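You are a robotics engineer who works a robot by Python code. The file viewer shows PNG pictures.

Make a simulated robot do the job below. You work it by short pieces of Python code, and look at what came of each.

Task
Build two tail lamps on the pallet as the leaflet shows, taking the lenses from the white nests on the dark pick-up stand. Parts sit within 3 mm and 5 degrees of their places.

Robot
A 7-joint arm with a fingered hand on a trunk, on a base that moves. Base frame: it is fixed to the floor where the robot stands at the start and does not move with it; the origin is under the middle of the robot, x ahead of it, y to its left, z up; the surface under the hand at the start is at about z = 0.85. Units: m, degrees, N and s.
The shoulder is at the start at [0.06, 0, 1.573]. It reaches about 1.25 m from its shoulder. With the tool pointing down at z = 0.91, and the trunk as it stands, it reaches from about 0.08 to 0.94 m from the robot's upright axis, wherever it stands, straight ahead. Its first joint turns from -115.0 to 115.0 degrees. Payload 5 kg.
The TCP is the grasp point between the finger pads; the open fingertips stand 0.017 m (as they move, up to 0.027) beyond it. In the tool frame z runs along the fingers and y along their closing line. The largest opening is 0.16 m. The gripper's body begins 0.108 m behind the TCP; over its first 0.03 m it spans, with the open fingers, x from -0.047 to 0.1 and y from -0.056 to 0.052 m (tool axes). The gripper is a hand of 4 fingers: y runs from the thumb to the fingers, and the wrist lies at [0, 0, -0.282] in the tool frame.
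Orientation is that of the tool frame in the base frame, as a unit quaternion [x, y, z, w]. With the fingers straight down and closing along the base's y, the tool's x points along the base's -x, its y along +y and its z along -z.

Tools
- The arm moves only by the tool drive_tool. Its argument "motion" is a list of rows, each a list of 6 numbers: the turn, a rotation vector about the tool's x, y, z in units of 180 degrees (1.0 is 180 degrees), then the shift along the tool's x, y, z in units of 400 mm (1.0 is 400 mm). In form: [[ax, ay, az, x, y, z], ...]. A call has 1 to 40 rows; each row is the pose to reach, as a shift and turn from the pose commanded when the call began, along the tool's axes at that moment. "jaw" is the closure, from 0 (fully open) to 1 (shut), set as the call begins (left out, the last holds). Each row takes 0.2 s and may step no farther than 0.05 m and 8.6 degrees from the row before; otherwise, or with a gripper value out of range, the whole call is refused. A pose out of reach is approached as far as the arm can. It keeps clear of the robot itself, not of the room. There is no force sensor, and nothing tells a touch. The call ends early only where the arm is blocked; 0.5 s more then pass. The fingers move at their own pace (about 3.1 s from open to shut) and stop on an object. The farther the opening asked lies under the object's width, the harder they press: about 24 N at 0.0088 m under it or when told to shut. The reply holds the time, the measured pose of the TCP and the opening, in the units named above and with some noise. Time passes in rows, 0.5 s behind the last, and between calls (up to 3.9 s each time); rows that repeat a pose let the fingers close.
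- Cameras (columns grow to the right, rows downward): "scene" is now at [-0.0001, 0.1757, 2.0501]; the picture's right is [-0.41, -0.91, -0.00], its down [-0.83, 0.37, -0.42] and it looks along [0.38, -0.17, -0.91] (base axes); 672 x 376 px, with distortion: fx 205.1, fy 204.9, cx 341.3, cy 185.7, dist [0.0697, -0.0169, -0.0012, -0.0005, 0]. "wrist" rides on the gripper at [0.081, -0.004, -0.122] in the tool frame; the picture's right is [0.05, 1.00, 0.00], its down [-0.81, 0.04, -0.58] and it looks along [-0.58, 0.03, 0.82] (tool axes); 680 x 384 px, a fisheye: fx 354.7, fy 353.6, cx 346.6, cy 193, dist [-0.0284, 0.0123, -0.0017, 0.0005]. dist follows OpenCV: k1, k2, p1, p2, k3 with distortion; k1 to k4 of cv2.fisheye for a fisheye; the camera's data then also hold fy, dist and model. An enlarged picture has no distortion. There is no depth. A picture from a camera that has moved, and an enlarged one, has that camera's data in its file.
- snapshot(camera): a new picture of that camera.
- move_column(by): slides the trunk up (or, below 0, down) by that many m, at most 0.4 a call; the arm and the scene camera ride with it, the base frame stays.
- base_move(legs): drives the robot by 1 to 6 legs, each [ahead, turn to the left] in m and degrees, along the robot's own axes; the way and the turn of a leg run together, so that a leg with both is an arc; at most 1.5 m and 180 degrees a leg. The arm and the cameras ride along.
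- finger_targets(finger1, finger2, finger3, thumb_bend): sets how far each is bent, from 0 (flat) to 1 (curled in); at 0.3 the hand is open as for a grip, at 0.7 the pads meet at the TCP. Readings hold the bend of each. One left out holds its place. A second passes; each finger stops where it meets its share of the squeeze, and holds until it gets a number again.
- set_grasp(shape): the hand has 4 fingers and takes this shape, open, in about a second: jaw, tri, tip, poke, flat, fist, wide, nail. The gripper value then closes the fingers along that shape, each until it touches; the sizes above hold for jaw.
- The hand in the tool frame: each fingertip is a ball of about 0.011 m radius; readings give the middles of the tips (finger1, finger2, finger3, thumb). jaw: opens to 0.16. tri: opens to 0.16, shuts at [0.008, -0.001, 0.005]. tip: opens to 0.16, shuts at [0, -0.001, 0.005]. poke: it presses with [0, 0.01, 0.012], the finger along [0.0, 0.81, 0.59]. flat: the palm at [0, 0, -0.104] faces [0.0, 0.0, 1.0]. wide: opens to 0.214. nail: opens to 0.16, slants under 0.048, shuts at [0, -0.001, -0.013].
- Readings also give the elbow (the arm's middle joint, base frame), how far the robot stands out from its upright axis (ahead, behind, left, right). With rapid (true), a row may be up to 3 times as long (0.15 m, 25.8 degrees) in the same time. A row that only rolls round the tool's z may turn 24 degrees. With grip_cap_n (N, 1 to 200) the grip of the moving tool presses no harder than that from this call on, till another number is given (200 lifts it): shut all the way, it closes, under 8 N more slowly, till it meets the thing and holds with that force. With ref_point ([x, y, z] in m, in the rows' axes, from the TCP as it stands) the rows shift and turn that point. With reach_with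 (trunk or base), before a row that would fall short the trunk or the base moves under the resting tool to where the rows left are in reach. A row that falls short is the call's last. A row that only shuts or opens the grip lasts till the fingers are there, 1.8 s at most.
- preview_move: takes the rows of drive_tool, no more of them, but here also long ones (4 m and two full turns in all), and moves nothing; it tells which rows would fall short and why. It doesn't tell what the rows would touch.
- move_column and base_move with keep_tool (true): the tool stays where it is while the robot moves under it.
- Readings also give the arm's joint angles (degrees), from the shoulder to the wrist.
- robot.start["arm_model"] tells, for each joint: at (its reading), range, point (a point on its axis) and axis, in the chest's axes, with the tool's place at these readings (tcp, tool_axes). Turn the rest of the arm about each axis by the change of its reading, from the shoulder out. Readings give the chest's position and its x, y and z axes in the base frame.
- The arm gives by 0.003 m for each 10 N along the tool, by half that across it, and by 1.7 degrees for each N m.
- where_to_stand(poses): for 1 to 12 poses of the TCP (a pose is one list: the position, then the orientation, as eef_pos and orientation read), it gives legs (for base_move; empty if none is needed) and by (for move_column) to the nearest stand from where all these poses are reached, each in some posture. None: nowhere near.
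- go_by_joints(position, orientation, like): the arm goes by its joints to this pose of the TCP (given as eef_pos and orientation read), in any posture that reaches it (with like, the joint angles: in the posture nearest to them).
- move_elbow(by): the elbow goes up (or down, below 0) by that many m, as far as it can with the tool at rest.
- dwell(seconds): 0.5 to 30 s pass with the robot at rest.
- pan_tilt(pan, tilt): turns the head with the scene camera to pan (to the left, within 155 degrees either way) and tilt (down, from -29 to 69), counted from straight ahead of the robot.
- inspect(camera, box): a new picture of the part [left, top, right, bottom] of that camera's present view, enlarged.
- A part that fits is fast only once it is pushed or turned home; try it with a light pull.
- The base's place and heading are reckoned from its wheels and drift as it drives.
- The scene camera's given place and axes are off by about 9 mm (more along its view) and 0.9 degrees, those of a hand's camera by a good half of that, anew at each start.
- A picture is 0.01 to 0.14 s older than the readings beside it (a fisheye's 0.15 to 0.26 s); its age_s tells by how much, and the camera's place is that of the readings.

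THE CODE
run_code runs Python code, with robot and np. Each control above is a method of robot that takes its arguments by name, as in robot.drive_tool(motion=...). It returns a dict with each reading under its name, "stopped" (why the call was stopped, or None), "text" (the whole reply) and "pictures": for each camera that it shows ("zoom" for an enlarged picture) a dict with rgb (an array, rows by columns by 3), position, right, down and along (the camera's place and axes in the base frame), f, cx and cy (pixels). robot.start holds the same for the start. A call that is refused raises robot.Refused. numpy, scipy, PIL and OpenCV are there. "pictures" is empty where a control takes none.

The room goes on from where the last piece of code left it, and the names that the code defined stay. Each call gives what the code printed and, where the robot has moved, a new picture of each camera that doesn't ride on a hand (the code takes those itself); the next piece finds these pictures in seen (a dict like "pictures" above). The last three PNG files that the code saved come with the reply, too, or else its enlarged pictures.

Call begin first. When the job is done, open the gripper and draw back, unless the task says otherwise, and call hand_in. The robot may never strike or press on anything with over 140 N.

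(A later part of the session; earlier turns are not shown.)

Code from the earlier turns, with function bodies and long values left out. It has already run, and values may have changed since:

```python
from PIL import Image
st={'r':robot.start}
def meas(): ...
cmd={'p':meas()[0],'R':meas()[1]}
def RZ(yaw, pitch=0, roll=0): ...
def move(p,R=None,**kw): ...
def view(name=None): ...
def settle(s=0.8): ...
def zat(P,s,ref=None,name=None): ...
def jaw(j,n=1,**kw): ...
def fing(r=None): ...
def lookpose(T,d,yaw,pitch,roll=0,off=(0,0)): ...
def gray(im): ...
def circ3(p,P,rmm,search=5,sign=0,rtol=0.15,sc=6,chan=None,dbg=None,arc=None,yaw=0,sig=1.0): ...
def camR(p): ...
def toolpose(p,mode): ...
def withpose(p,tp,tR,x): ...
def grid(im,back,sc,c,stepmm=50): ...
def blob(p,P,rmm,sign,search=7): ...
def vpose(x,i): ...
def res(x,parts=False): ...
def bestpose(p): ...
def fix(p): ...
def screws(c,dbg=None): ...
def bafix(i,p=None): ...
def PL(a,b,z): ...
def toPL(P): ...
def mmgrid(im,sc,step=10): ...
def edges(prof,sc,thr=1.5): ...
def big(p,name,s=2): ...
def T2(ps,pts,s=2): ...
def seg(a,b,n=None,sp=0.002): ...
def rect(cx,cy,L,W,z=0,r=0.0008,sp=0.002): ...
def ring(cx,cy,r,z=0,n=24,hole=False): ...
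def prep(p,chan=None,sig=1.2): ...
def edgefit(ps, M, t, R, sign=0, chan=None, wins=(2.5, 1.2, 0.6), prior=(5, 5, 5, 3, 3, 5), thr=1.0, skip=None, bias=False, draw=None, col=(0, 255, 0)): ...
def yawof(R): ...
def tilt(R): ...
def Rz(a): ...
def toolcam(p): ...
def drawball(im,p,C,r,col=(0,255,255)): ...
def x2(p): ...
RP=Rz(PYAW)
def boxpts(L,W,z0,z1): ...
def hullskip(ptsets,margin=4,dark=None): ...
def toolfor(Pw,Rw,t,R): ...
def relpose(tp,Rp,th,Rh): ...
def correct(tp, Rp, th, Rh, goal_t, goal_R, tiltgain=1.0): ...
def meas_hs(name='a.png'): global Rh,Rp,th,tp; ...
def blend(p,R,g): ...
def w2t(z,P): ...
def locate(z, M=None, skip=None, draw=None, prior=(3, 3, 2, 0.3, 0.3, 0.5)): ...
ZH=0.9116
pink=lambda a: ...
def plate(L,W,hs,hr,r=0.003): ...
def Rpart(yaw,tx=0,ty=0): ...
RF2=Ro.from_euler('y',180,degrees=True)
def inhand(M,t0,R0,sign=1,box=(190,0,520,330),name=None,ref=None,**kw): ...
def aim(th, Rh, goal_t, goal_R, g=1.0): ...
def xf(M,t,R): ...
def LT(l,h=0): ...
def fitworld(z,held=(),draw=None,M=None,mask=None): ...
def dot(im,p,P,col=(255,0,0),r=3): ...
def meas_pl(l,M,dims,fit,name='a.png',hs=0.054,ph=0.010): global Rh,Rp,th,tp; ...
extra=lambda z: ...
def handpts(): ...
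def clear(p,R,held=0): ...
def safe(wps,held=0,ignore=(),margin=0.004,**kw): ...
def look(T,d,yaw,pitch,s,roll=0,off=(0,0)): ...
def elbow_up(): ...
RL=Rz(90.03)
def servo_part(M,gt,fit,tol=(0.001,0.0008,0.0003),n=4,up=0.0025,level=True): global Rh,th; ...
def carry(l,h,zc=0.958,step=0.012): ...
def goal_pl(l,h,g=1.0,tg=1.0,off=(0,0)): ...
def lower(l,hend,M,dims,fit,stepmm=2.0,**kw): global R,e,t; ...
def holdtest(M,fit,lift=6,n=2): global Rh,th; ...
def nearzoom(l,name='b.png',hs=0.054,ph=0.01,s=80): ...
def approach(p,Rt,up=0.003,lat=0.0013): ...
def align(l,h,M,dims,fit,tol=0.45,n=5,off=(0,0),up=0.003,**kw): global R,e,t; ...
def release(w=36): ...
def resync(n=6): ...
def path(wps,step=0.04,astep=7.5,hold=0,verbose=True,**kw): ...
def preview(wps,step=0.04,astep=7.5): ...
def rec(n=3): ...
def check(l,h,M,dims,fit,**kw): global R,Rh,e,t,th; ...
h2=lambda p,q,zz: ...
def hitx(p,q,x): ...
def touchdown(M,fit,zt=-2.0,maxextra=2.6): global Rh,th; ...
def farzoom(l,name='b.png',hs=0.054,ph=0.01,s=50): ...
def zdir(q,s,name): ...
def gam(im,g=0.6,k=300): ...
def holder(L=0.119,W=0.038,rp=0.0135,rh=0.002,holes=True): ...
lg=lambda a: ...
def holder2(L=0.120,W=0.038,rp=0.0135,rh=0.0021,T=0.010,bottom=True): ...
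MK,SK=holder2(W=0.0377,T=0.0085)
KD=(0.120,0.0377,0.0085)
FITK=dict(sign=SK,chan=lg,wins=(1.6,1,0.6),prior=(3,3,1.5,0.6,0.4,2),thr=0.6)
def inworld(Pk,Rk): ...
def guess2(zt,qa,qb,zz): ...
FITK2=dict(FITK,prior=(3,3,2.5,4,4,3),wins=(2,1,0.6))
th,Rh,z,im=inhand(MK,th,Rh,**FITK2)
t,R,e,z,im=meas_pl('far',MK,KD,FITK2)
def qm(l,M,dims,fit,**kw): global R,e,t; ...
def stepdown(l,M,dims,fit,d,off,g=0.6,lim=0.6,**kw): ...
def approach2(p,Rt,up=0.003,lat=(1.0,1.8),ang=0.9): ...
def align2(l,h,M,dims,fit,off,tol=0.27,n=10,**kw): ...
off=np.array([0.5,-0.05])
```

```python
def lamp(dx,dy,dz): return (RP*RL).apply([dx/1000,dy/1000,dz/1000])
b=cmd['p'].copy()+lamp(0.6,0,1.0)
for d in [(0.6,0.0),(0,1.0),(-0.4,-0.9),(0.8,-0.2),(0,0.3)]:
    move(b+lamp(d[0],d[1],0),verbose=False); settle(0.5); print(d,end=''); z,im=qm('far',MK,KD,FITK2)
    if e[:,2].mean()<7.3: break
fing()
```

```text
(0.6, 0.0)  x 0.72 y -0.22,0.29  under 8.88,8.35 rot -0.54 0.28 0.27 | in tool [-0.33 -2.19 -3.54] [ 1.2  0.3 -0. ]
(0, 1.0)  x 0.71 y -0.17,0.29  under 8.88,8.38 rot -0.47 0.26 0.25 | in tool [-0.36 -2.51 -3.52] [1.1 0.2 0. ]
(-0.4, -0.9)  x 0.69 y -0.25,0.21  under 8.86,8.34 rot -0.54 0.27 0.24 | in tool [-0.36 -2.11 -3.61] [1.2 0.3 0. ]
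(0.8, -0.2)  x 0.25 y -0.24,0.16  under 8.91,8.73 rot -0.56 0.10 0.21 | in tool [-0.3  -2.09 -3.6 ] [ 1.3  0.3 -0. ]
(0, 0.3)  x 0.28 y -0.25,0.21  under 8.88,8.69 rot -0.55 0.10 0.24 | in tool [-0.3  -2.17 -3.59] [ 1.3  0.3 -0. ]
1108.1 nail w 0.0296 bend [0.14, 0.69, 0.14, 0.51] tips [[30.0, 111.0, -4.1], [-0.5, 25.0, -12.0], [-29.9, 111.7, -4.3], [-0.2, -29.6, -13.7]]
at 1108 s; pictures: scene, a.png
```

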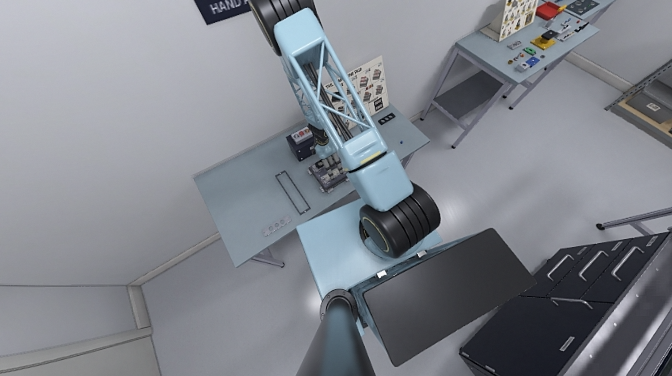

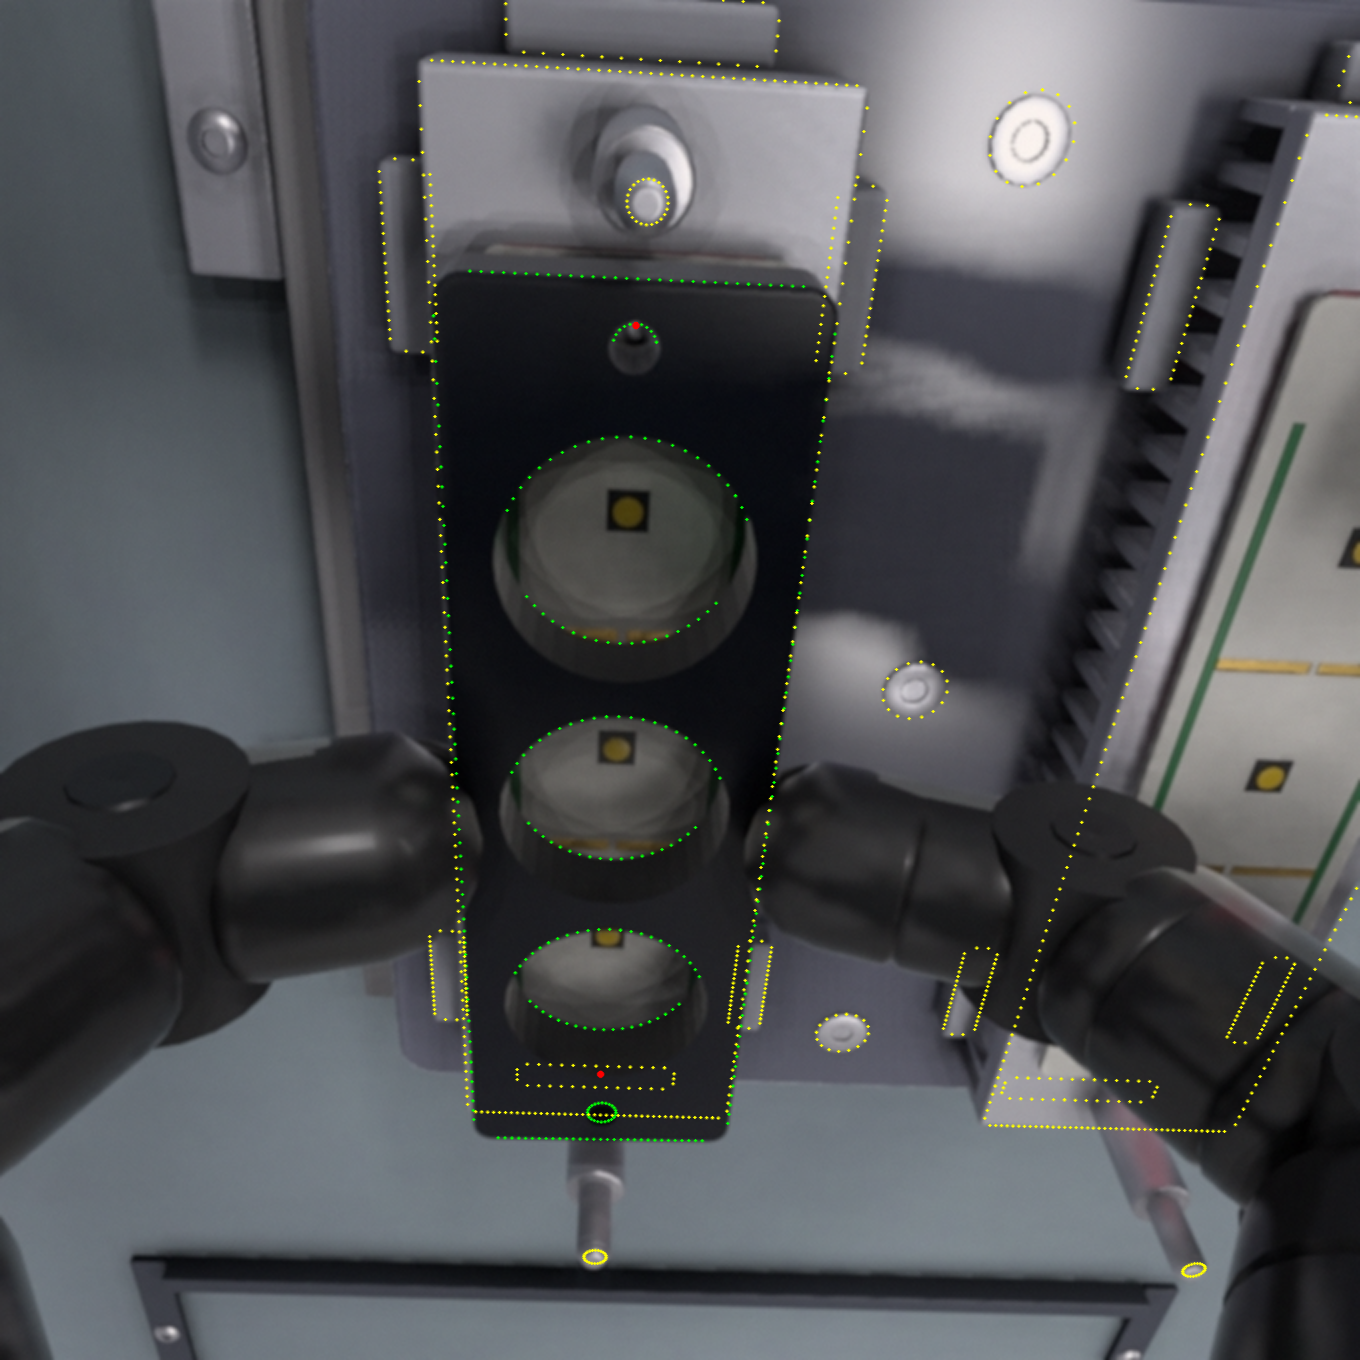

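```python
move(cmd['p']+[0,0,0.0022],verbose=False); settle(0.5); z,im=qm('far',MK,KD,FITK2)
jaw(1-40/160,2,grip_cap_n=5); settle(0.8); fing(); z,im=qm('far',MK,KD,FITK2)
move(cmd['p']+[0,0,0.0055],step=0.003,verbose=False); settle(0.6); th=th+[0,0,0.0055]; z,im=qm('far',MK,KD,FITK2)
if th[2]>0.0012:
    jaw(1-23.5/160,2,grip_cap_n=200); settle(0.8); fing(); z,im=qm('far',MK,KD,FITK2)
```

```text
x 0.29 y -0.26,0.20  under 8.87,8.76 rot -0.39 0.06 0.24 | in tool [-0.3  -2.37 -3.33] [ 1.2  0.3 -0. ]
1111.3 nail w 0.0399 bend [0.01, 0.64, 0.01, 0.5] tips [[30.5, 124.2, -14.1], [-0.2, 29.9, -11.7], [-30.5, 125.1, -15.3], [0.0, -32.9, -14.1]]
  x 0.54 y -0.25,0.25  under 8.87,8.66 rot 0.94 0.11 0.26 | in tool [-0.21 -2.48 -3.47] [-0.1  0.3 -0. ]
  x 0.76 y -0.27,0.32  under 8.74,8.58 rot 0.88 0.09 0.31 | in tool [ 0.36 -3.    2.01] [-0.1  0.3 -0.1]
1115.1 nail w 0.0236 bend [0.03, 0.7, 0.01, 0.54] tips [[29.8, 122.2, -12.0], [0.2, 22.1, -11.2], [-30.5, 125.1, -15.3], [1.0, -24.8, -13.5]]
  x 0.80 y -0.24,0.24  under 8.65,8.58 rot 0.83 0.04 0.25 | in tool [ 0.35 -3.    2.06] [-0.1  0.2 -0.1]
at 1115 s; pictures: scene, a.png
```

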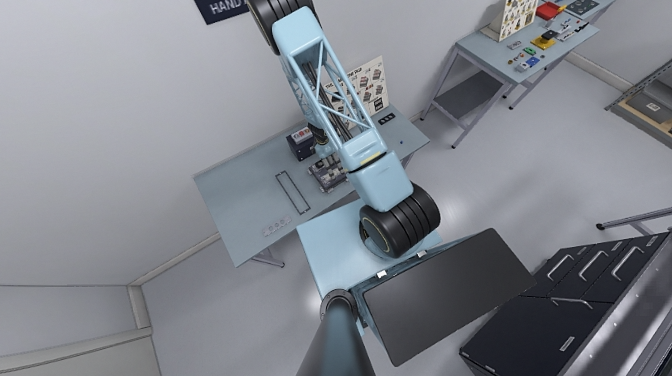

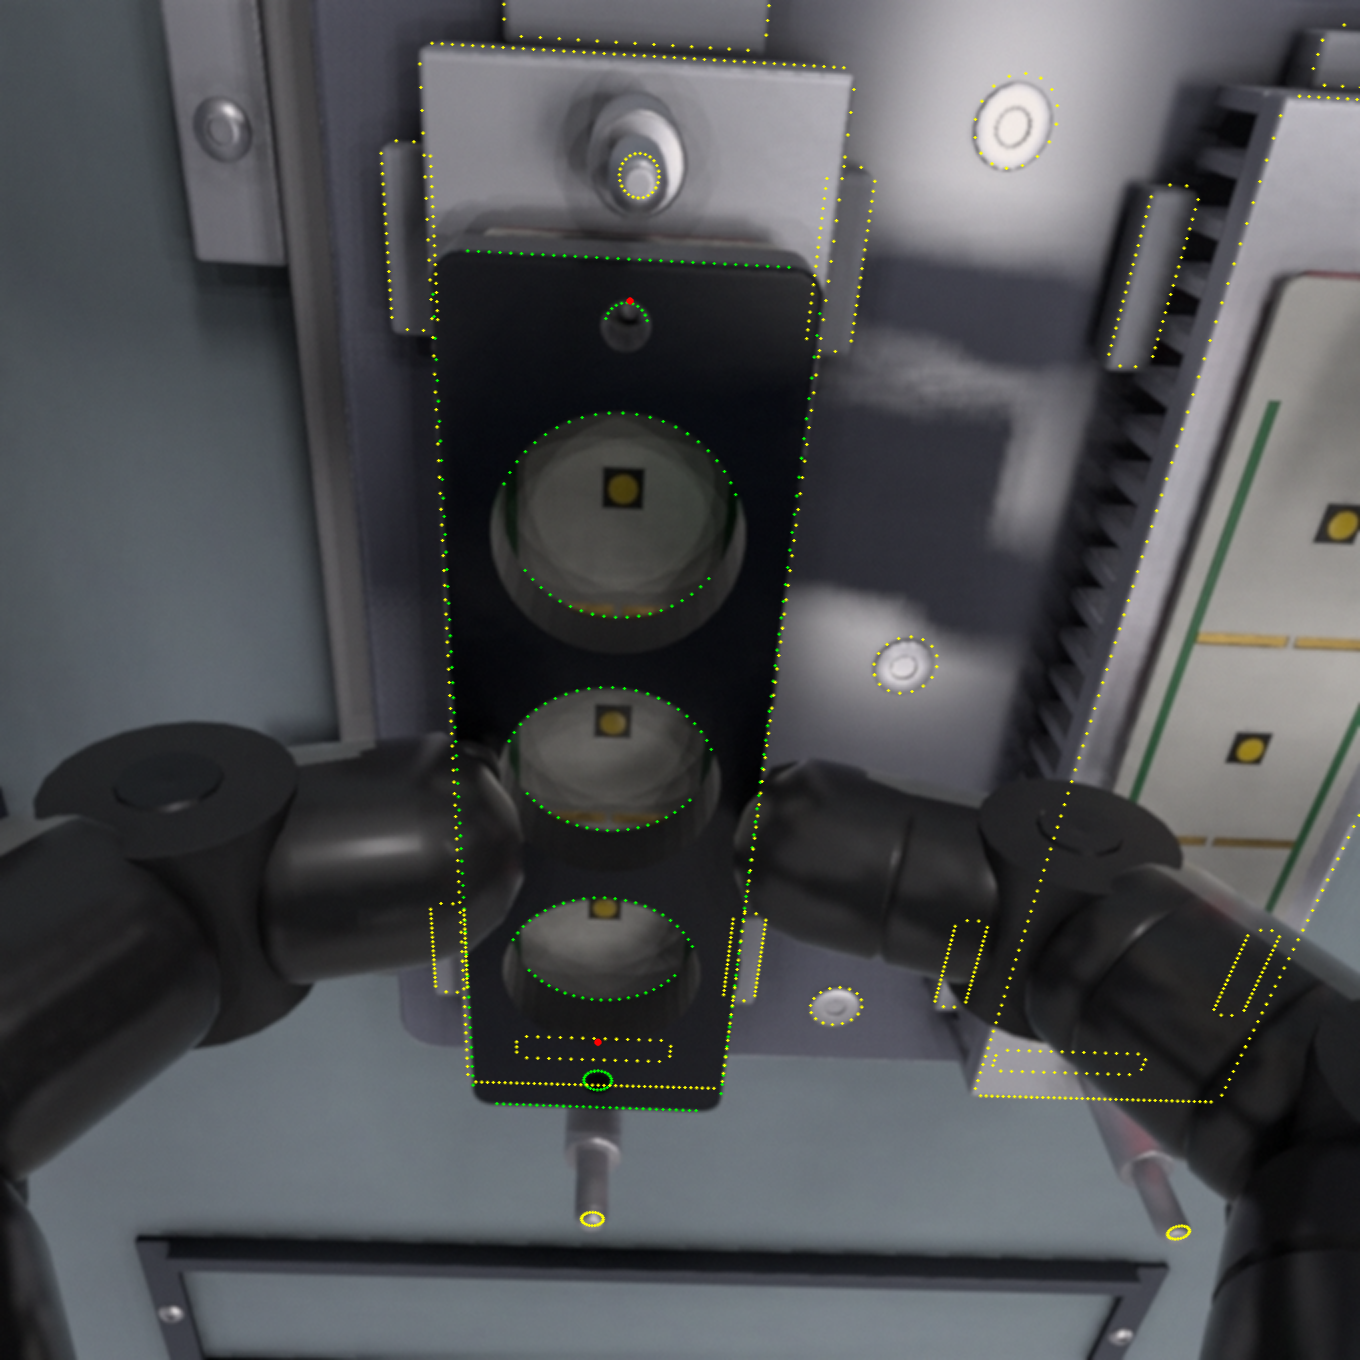

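```python
p,Rt=aim(th,Rh,np.array([0,-0.0013,0.0012]),RF2,0); Rt=RZ(100.55); move(p,Rt,verbose=False); settle(0.6); th=np.array([0,-0.0013,0.0012]); Rh=RF2
z,im=qm('far',MK,KD,FITK2)
def press(l,M,dims,fit,step=1.5,n=8,hend=3.0,maxov=12,zt0=-0.6,**kw):
    global th
    # free height of the tool over the part when the nails touch: zt0 (mm, part top in tool z)
    ref=cmd['p'][2]*1000-(th[2]*1000-zt0)-t[2]*1000
    for k in range(n):
        move(cmd['p']-[0,0,step/1000],verbose=False); settle(0.5)
        th=th-[0,0,min(step/1000,max(0,th[2]-zt0/1000))]
        z,im=qm(l,M,dims,fit,**kw); ov=ref+t[2]*1000-cmd['p'][2]*1000
        print('     overdrive %.1f'%ov,st['r']['width'],(np.array(st['r']['fingertips'])[[1,3],1:]*1000).round(1).tolist())
        if ov>maxov or (e[:,2].max()<hend and ov>3) or abs(np.degrees(R.as_rotvec()[:2])).max()>3: break
    return z,im
z,im=press('far',MK,KD,FITK2,n=7,maxov=8)
```

```text
x 0.76 y -0.27,0.24  under 8.65,8.52 rot 0.91 0.07 0.27 | in tool [-0.14 -1.35  1.7 ] [-0.5 -0.  -0.6]
  x 0.22 y -0.22,0.23  under 9.01,8.62 rot -1.51 0.20 0.24 | in tool [-0.91 -0.49 -0.28] [ 1.5  0.5 -0.6]
     overdrive -0.6 0.0239 [[22.1, -11.2], [-24.8, -13.5]]
  x 0.25 y -0.25,0.17  under 8.98,8.85 rot -1.35 0.07 0.22 | in tool [-0.62 -0.32 -0.59] [ 1.4  0.4 -0.5]
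     overdrive 1.0 0.0237 [[22.1, -11.2], [-23.8, -13.8]]
  x 0.92 y -0.10,0.25  under 8.65,8.60 rot 0.03 0.03 0.19 | in tool [-0.57 -0.2  -0.41] [-0.1  0.2 -0.5]
     overdrive 2.2 0.0238 [[22.1, -11.2], [-23.8, -13.8]]
  x 0.92 y 0.21,0.30  under 7.86,8.66 rot 0.07 -0.43 0.05 | in tool [-0.55 -0.49 -0.88] [-0.1 -0.1 -0.3]
     overdrive 3.4 0.0242 [[22.1, -11.2], [-24.5, -14.0]]
  x 0.92 y 0.22,0.28  under 7.32,8.31 rot -1.27 -0.52 0.02 | in tool [-0.57 -0.46 -0.66] [ 1.2 -0.2 -0.3]
     overdrive 4.4 0.024 [[22.1, -11.2], [-24.1, -14.0]]
  x 0.95 y 0.36,0.29  under 6.54,7.44 rot -0.45 -0.48 -0.04 | in tool [-0.6   0.05 -0.92] [ 0.4 -0.2 -0.2]
     overdrive 5.1 0.0247 [[22.1, -11.6], [-24.1, -14.0]]
  x 1.04 y 0.19,0.12  under 3.66,4.55 rot -1.24 -0.47 -0.04 | in tool [-0.66 -0.3  -0.01] [ 1.2 -0.2 -0.2]
     overdrive 3.7 0.0235 [[22.3, -11.3], [-24.1, -14.0]]
at 1124 s; pictures: scene, a.png
```

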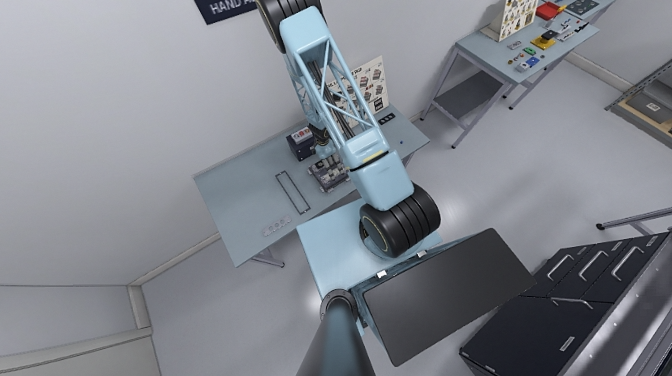

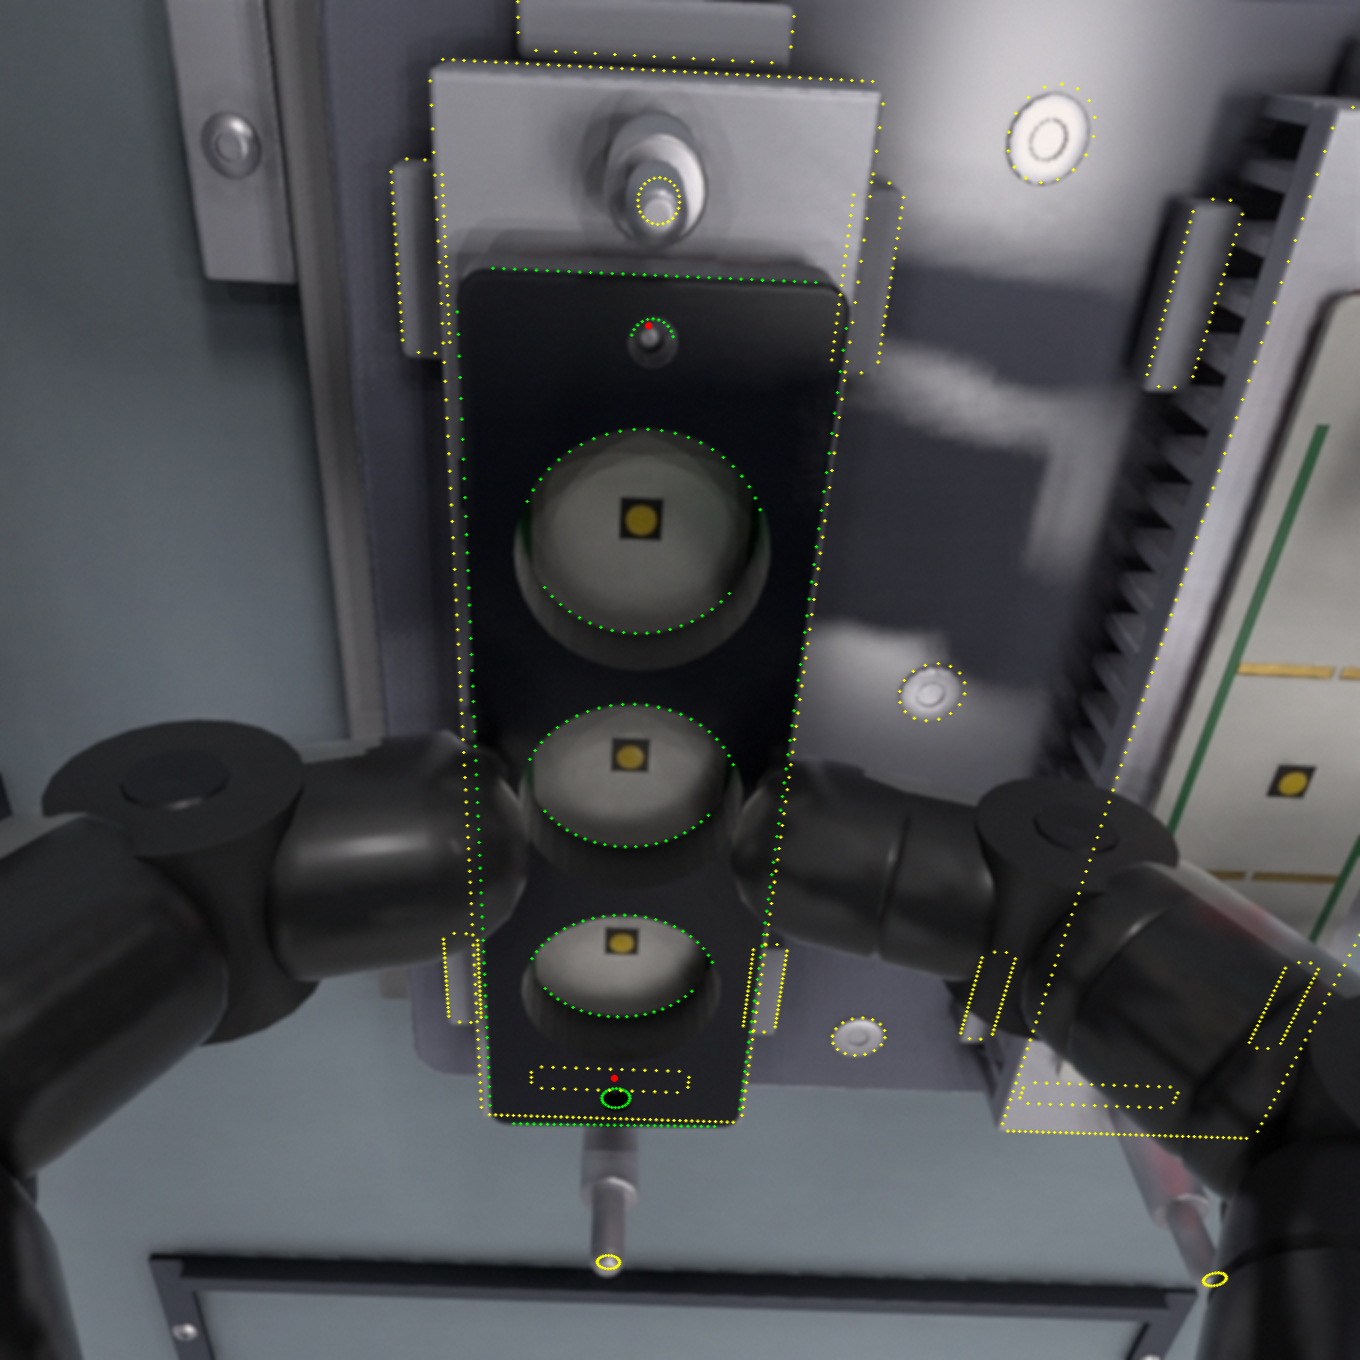

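```python
z,im=press('far',MK,KD,FITK2,n=4,maxov=3.5,hend=-5,zt0=th[2]*1000)
```

```text
x 0.99 y 0.35,0.26  under 3.16,3.96 rot -0.29 -0.42 -0.05 | in tool [-0.63 -0.5  -0.51] [ 0.1 -0.2 -0.2]
     overdrive 1.0 0.0237 [[22.5, -11.6], [-24.7, -14.4]]
  x 0.43 y 2.26,3.56  under 5.05,3.79 rot 0.27 0.67 0.69 | in tool [ 0.07 -0.71 -4.49] [-0.1  1.  -0.6]
     overdrive 3.3 0.0221 [[21.8, -13.4], [-20.1, -16.1]]
  x 0.09 y -0.56,-0.87  under 3.77,3.36 rot 0.14 0.22 -0.16 | in tool [-0.77 -1.94 -3.75] [-0.3  0.1 -0.2]
     overdrive 4.0 0.0232 [[22.3, -11.6], [-20.5, -15.8]]
at 1131 s; pictures: scene, a.png
```

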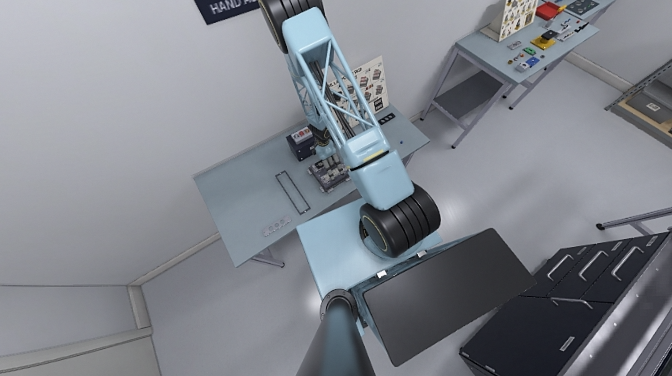

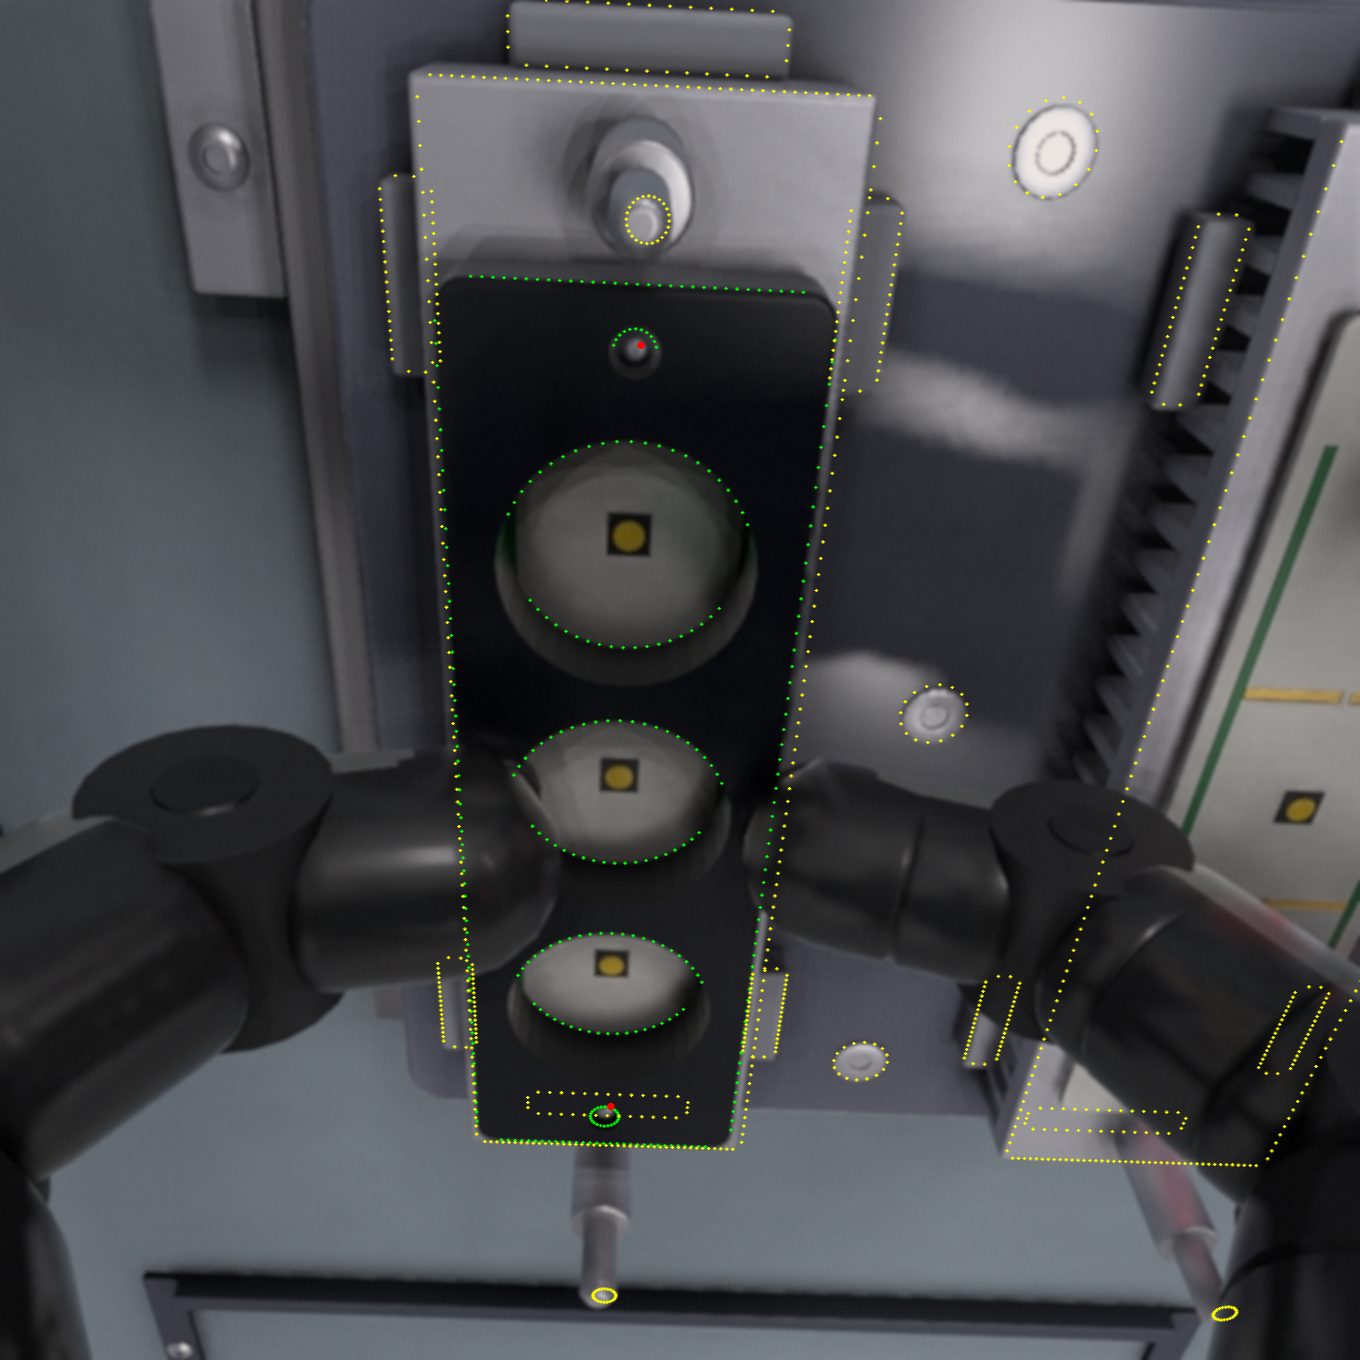

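```python
move(cmd['p']+[0,0,0.014],step=0.003,verbose=False); settle(0.6); fing()
jaw(1-44/160,2); move(cmd['p']+[0,0,0.012],step=0.006,verbose=False); settle(0.8)
z,im=check('far',11.8,MK,KD,dict(FITK2,wins=(3,2,1,0.6))); nearzoom('far',s=60)
```

```text
1137.5 nail w 0.0224 bend [0.01, 0.7, 0.01, 0.55] tips [[30.2, 124.1, -14.5], [0.1, 22.1, -11.7], [-29.7, 124.8, -14.9], [0.7, -24.0, -13.5]]
in tool mm [ 0.74 -2.07 18.85] rot [-0.    0.12 -0.14] {'n': 308, 'inl': 267, 'med': 0.058, 'bias': np.float64(-0.0)}
 lamp frame: centre [ 0.44 -0.52 12.09] rot [ 0.01 -0.05  0.34] holes (underside) vs pins [[0.45, -0.84, 3.54], [0.44, -0.19, 3.63]] {'n': 287, 'inl': 168, 'med': 0.154, 'bias': np.float64(-0.0)}
at 1140 s; pictures: scene, a.png, b.png
```

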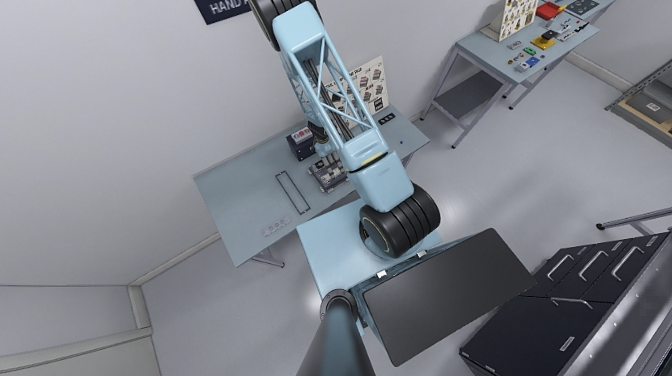

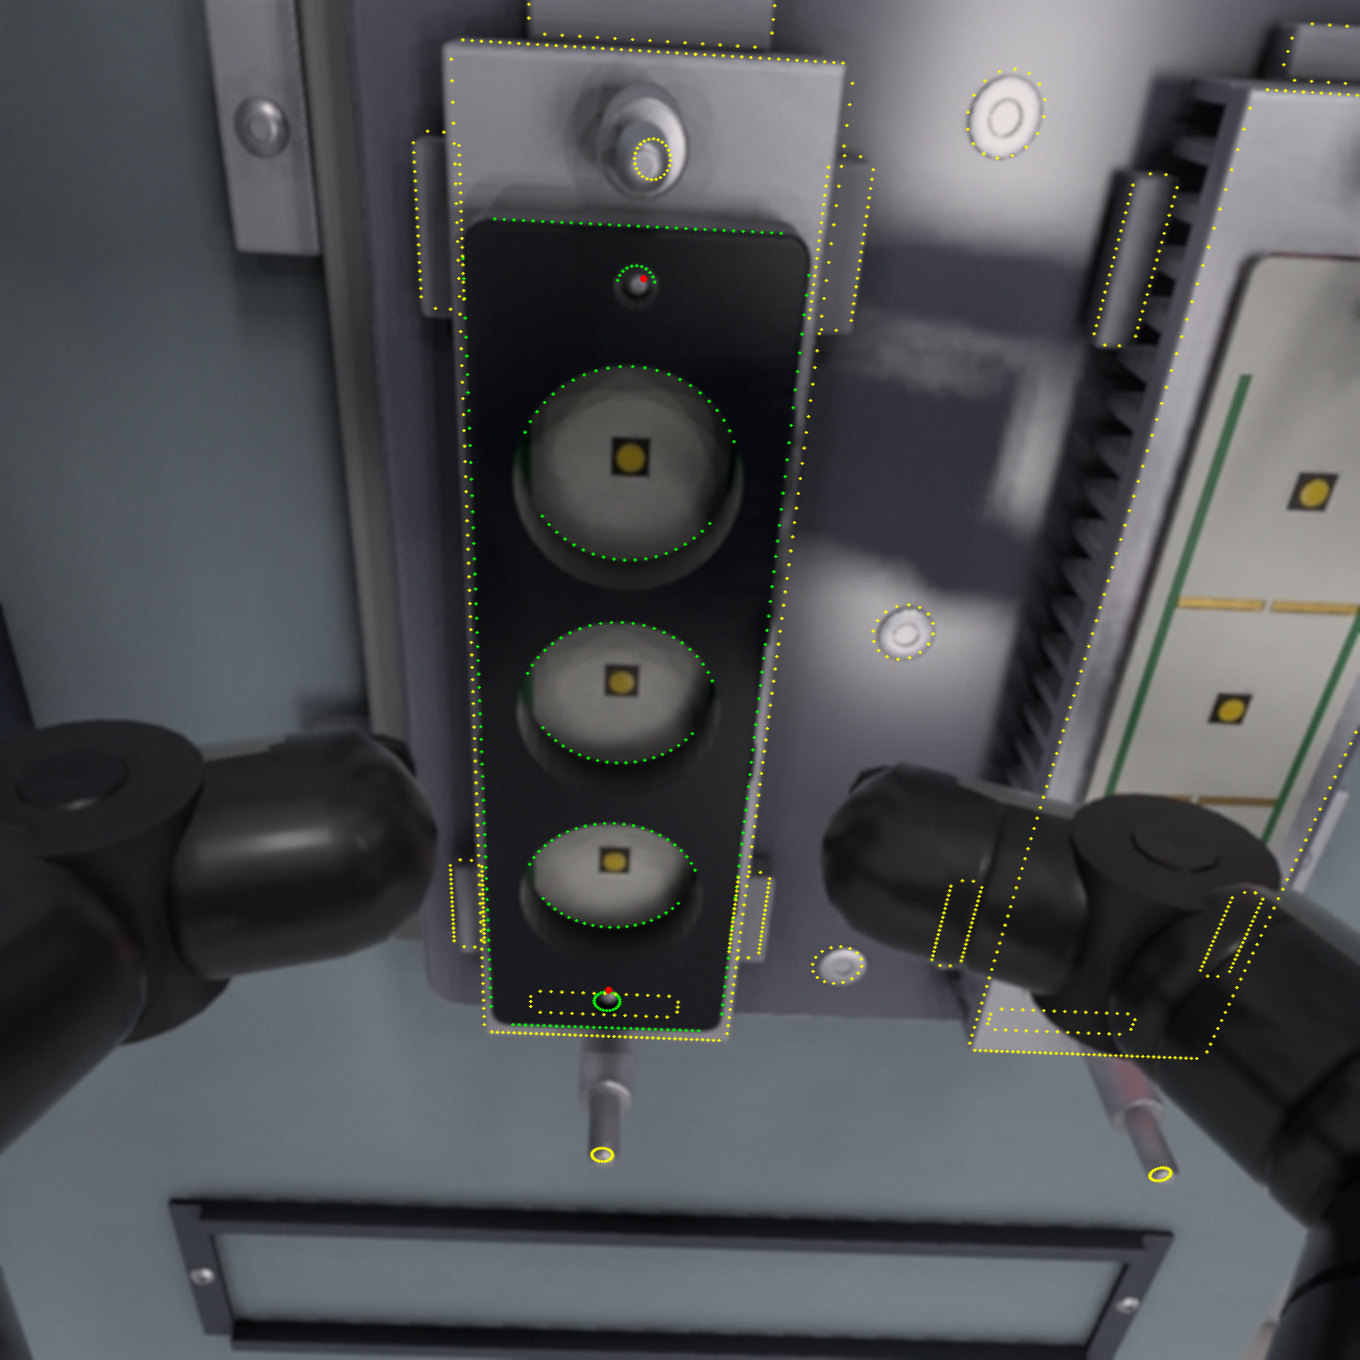

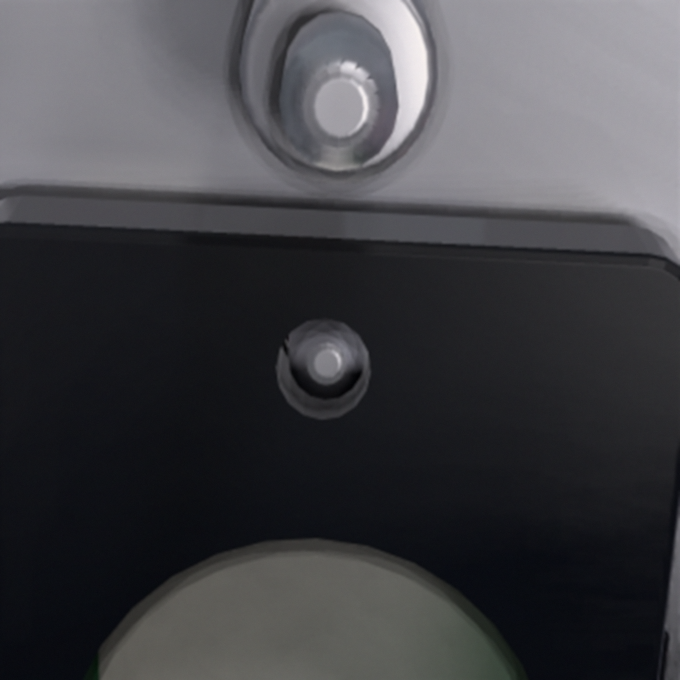

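```python
safe([([0.586,0.0,0.985],RZ(100.6))],ignore=('pallet',))
T=PL(43.6,-60,ZH+0.004)
p,R=lookpose(T,0.27,88,42); print(p,clear(p,R),preview([(p,R)])[:60])
safe([([0.57,-0.18,1.0],RZ(95,15)),(p,R)]); settle(0.8)
w=fix(view()); z=fix(zat(T,75,w)); Image.fromarray(gam(x2(z)[::-1,::-1],0.7,290)).save('a.png'); Image.fromarray(x2(w)[::-1,::-1]).save('b.png')
```

```text
[ 0.5983 -0.1791  0.9386] {'pallet': 0.04623365239050566, 'stand': 0.08806687716190932, 'table': 0.06366249855432293, 'leaflet': 0.14739513498919543} every row is in reach
fingertips at the last pose, as now be
at 1144 s; pictures: scene, a.png, b.png
```

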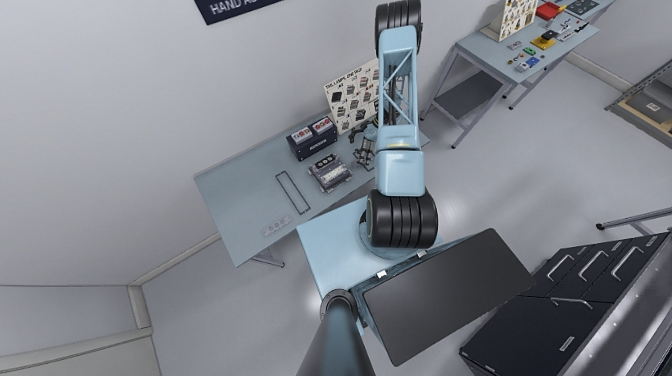

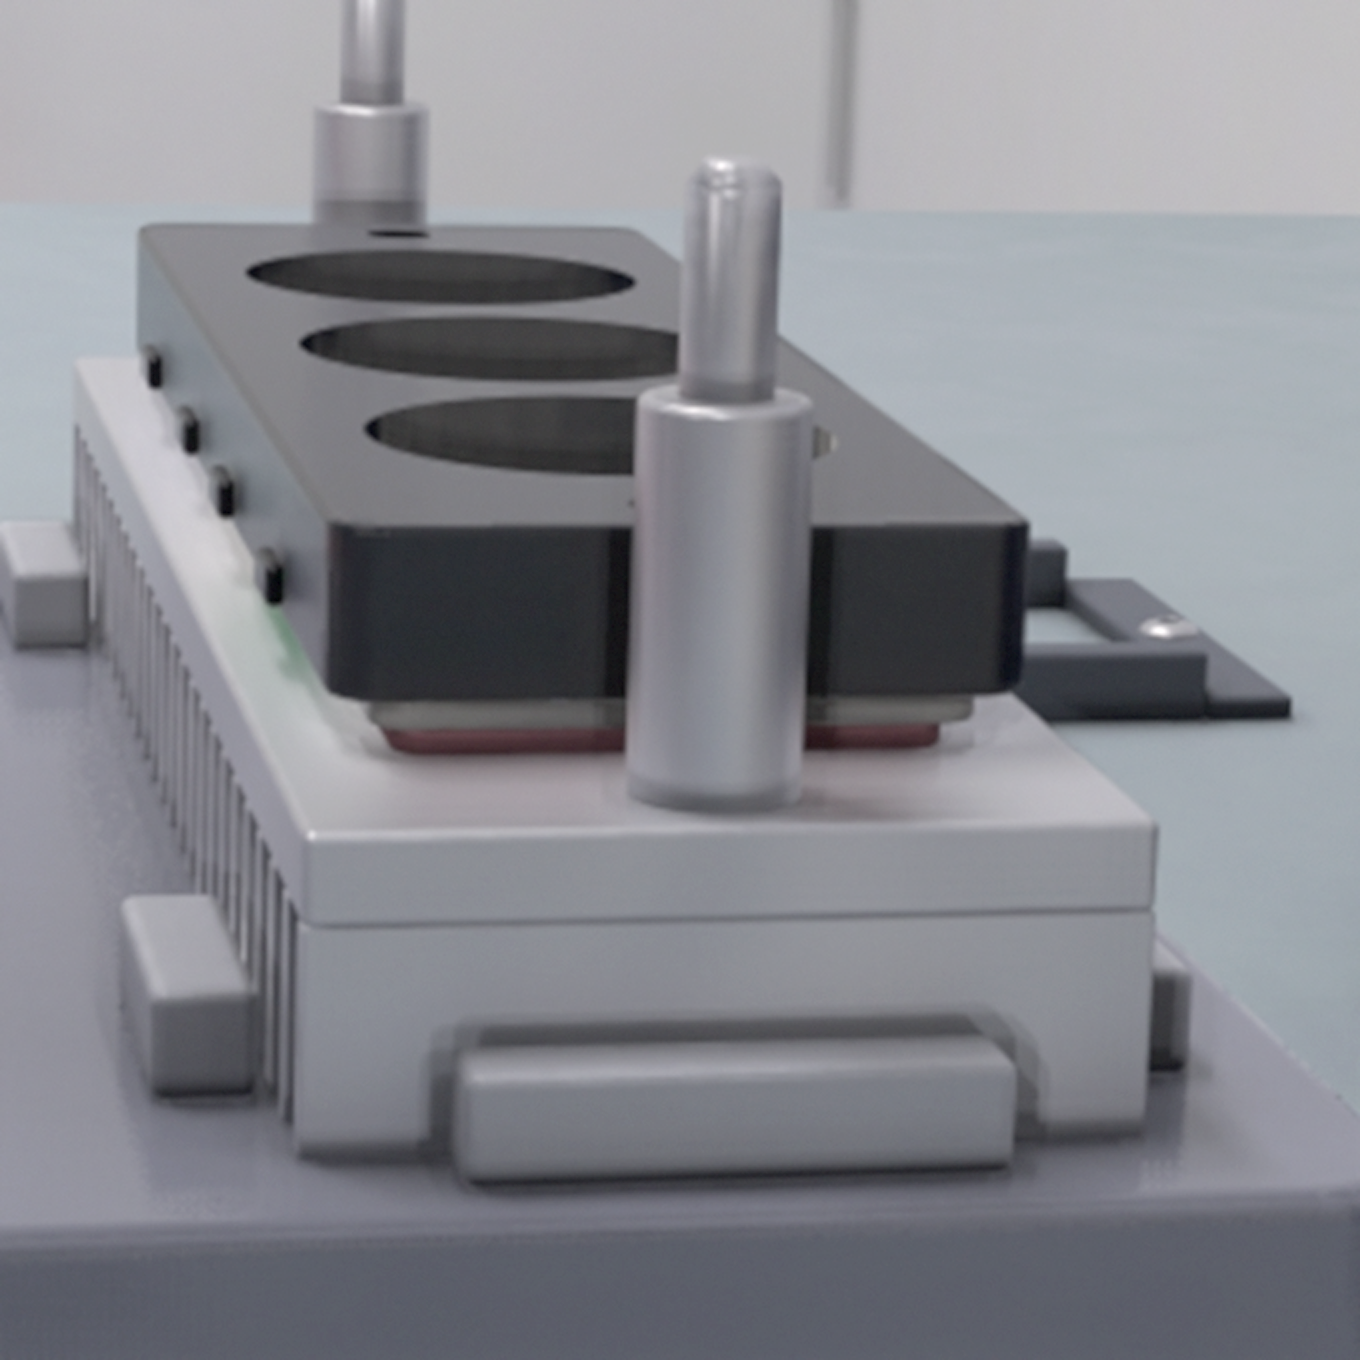

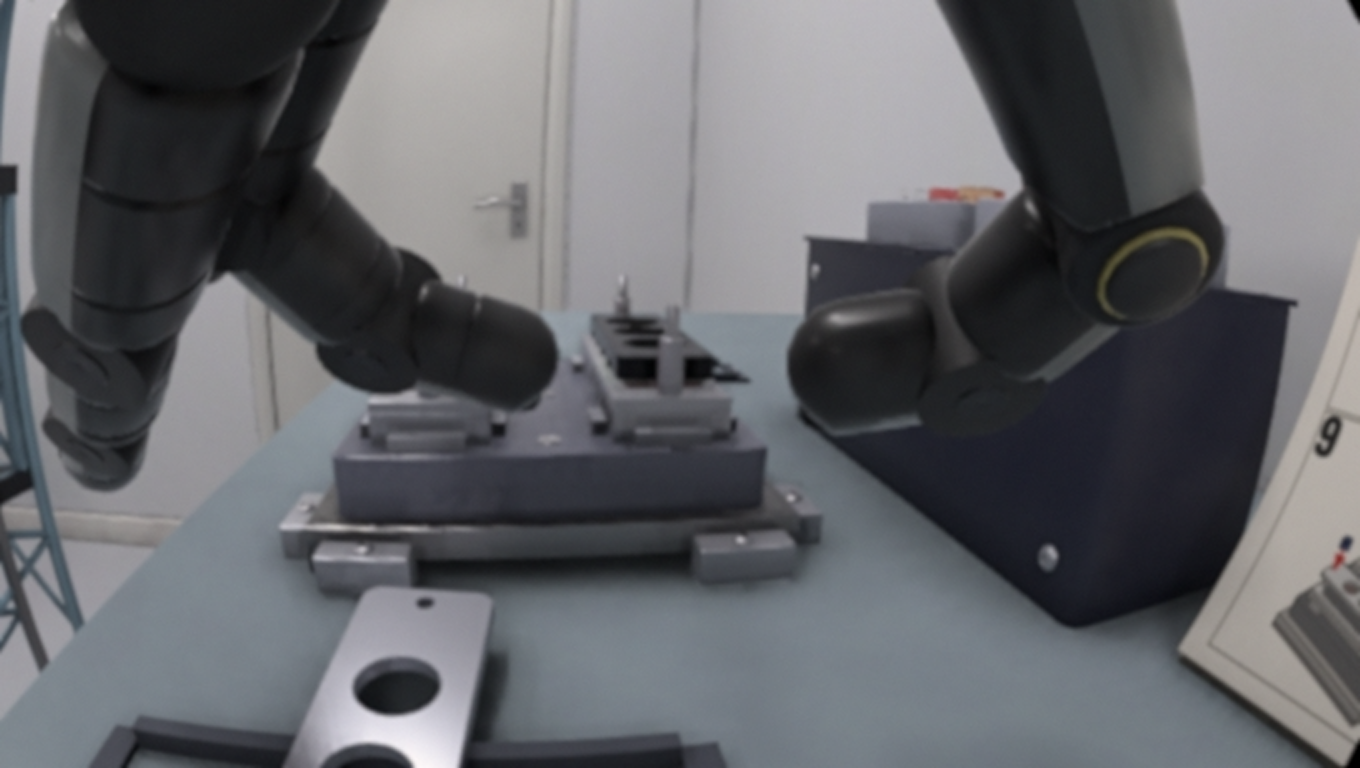

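```python
safe([([0.60,-0.25,0.98],RZ(100.4)),([0.72,-0.47,0.93],RZ(100.4))])
jaw(1-48/160,2,grip_cap_n=10)
H1=np.array([0.7615,-0.5102,0.8594])
safe([([H1[0],H1[1],0.885],RZ(100.4))],step=0.02); settle(0.8); print(st['r']['joint angles'],clear(np.array([H1[0],H1[1],0.855]),cmd['R'])); fing()
th,Rh,z,im=inhand(MK,*inworld(H1,Rpart(100.4)),name='b.png',**dict(FITK,wins=(3,2,1,0.6),prior=(3,3,2,.5,.3,2)))
z,im=servo_part(MK,np.array([0,-0.0012,0.005]),FITK,tol=(0.001,0.001,0.002),n=2)
z,im=servo_part(MK,np.array([0,-0.0012,-0.0042]),FITK,tol=(0.001,0.001,0.0004),n=4)
Image.fromarray(gam(im)).save('a.png')
```

```text
[22.3, 89.5, -34.9, 48.2, -133.9, -52.8, -65.1] {'pallet': 0.39617427873625216, 'stand': 0.3061043463105468, 'table': 0.0008999999999999009, 'leaflet': 0.01901142307920929}
1149.9 nail w 0.0484 bend [0.01, 0.62, 0.01, 0.46] tips [[29.4, 124.7, -14.9], [-0.5, 33.9, -11.4], [-29.7, 124.8, -14.9], [-0.2, -35.5, -13.8]]
in tool mm [ 1.57 -0.49 23.63] rot [-0.09  0.27 -0.02] {'n': 262, 'inl': 228, 'med': 0.043, 'bias': np.float64(-0.0)}
in tool mm [-0.3  -0.07  5.32] rot [-0.04  0.28 -0.02] {'n': 269, 'inl': 228, 'med': 0.044, 'bias': np.float64(0.0)}
in tool mm [-0.05 -0.89  4.94] rot [-0.    0.26 -0.03] {'n': 275, 'inl': 231, 'med': 0.041, 'bias': np.float64(0.0)}
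in tool mm [-0.06 -1.59 -3.7 ] rot [ 0.01  0.23 -0.02] {'n': 270, 'inl': 227, 'med': 0.044, 'bias': np.float64(0.0)}
in tool mm [-0.44 -1.26 -4.31] rot [ 0.    0.25 -0.04] {'n': 272, 'inl': 230, 'med': 0.044, 'bias': np.float64(0.0)}
at 1156 s; pictures: scene, b.png, a.png
```

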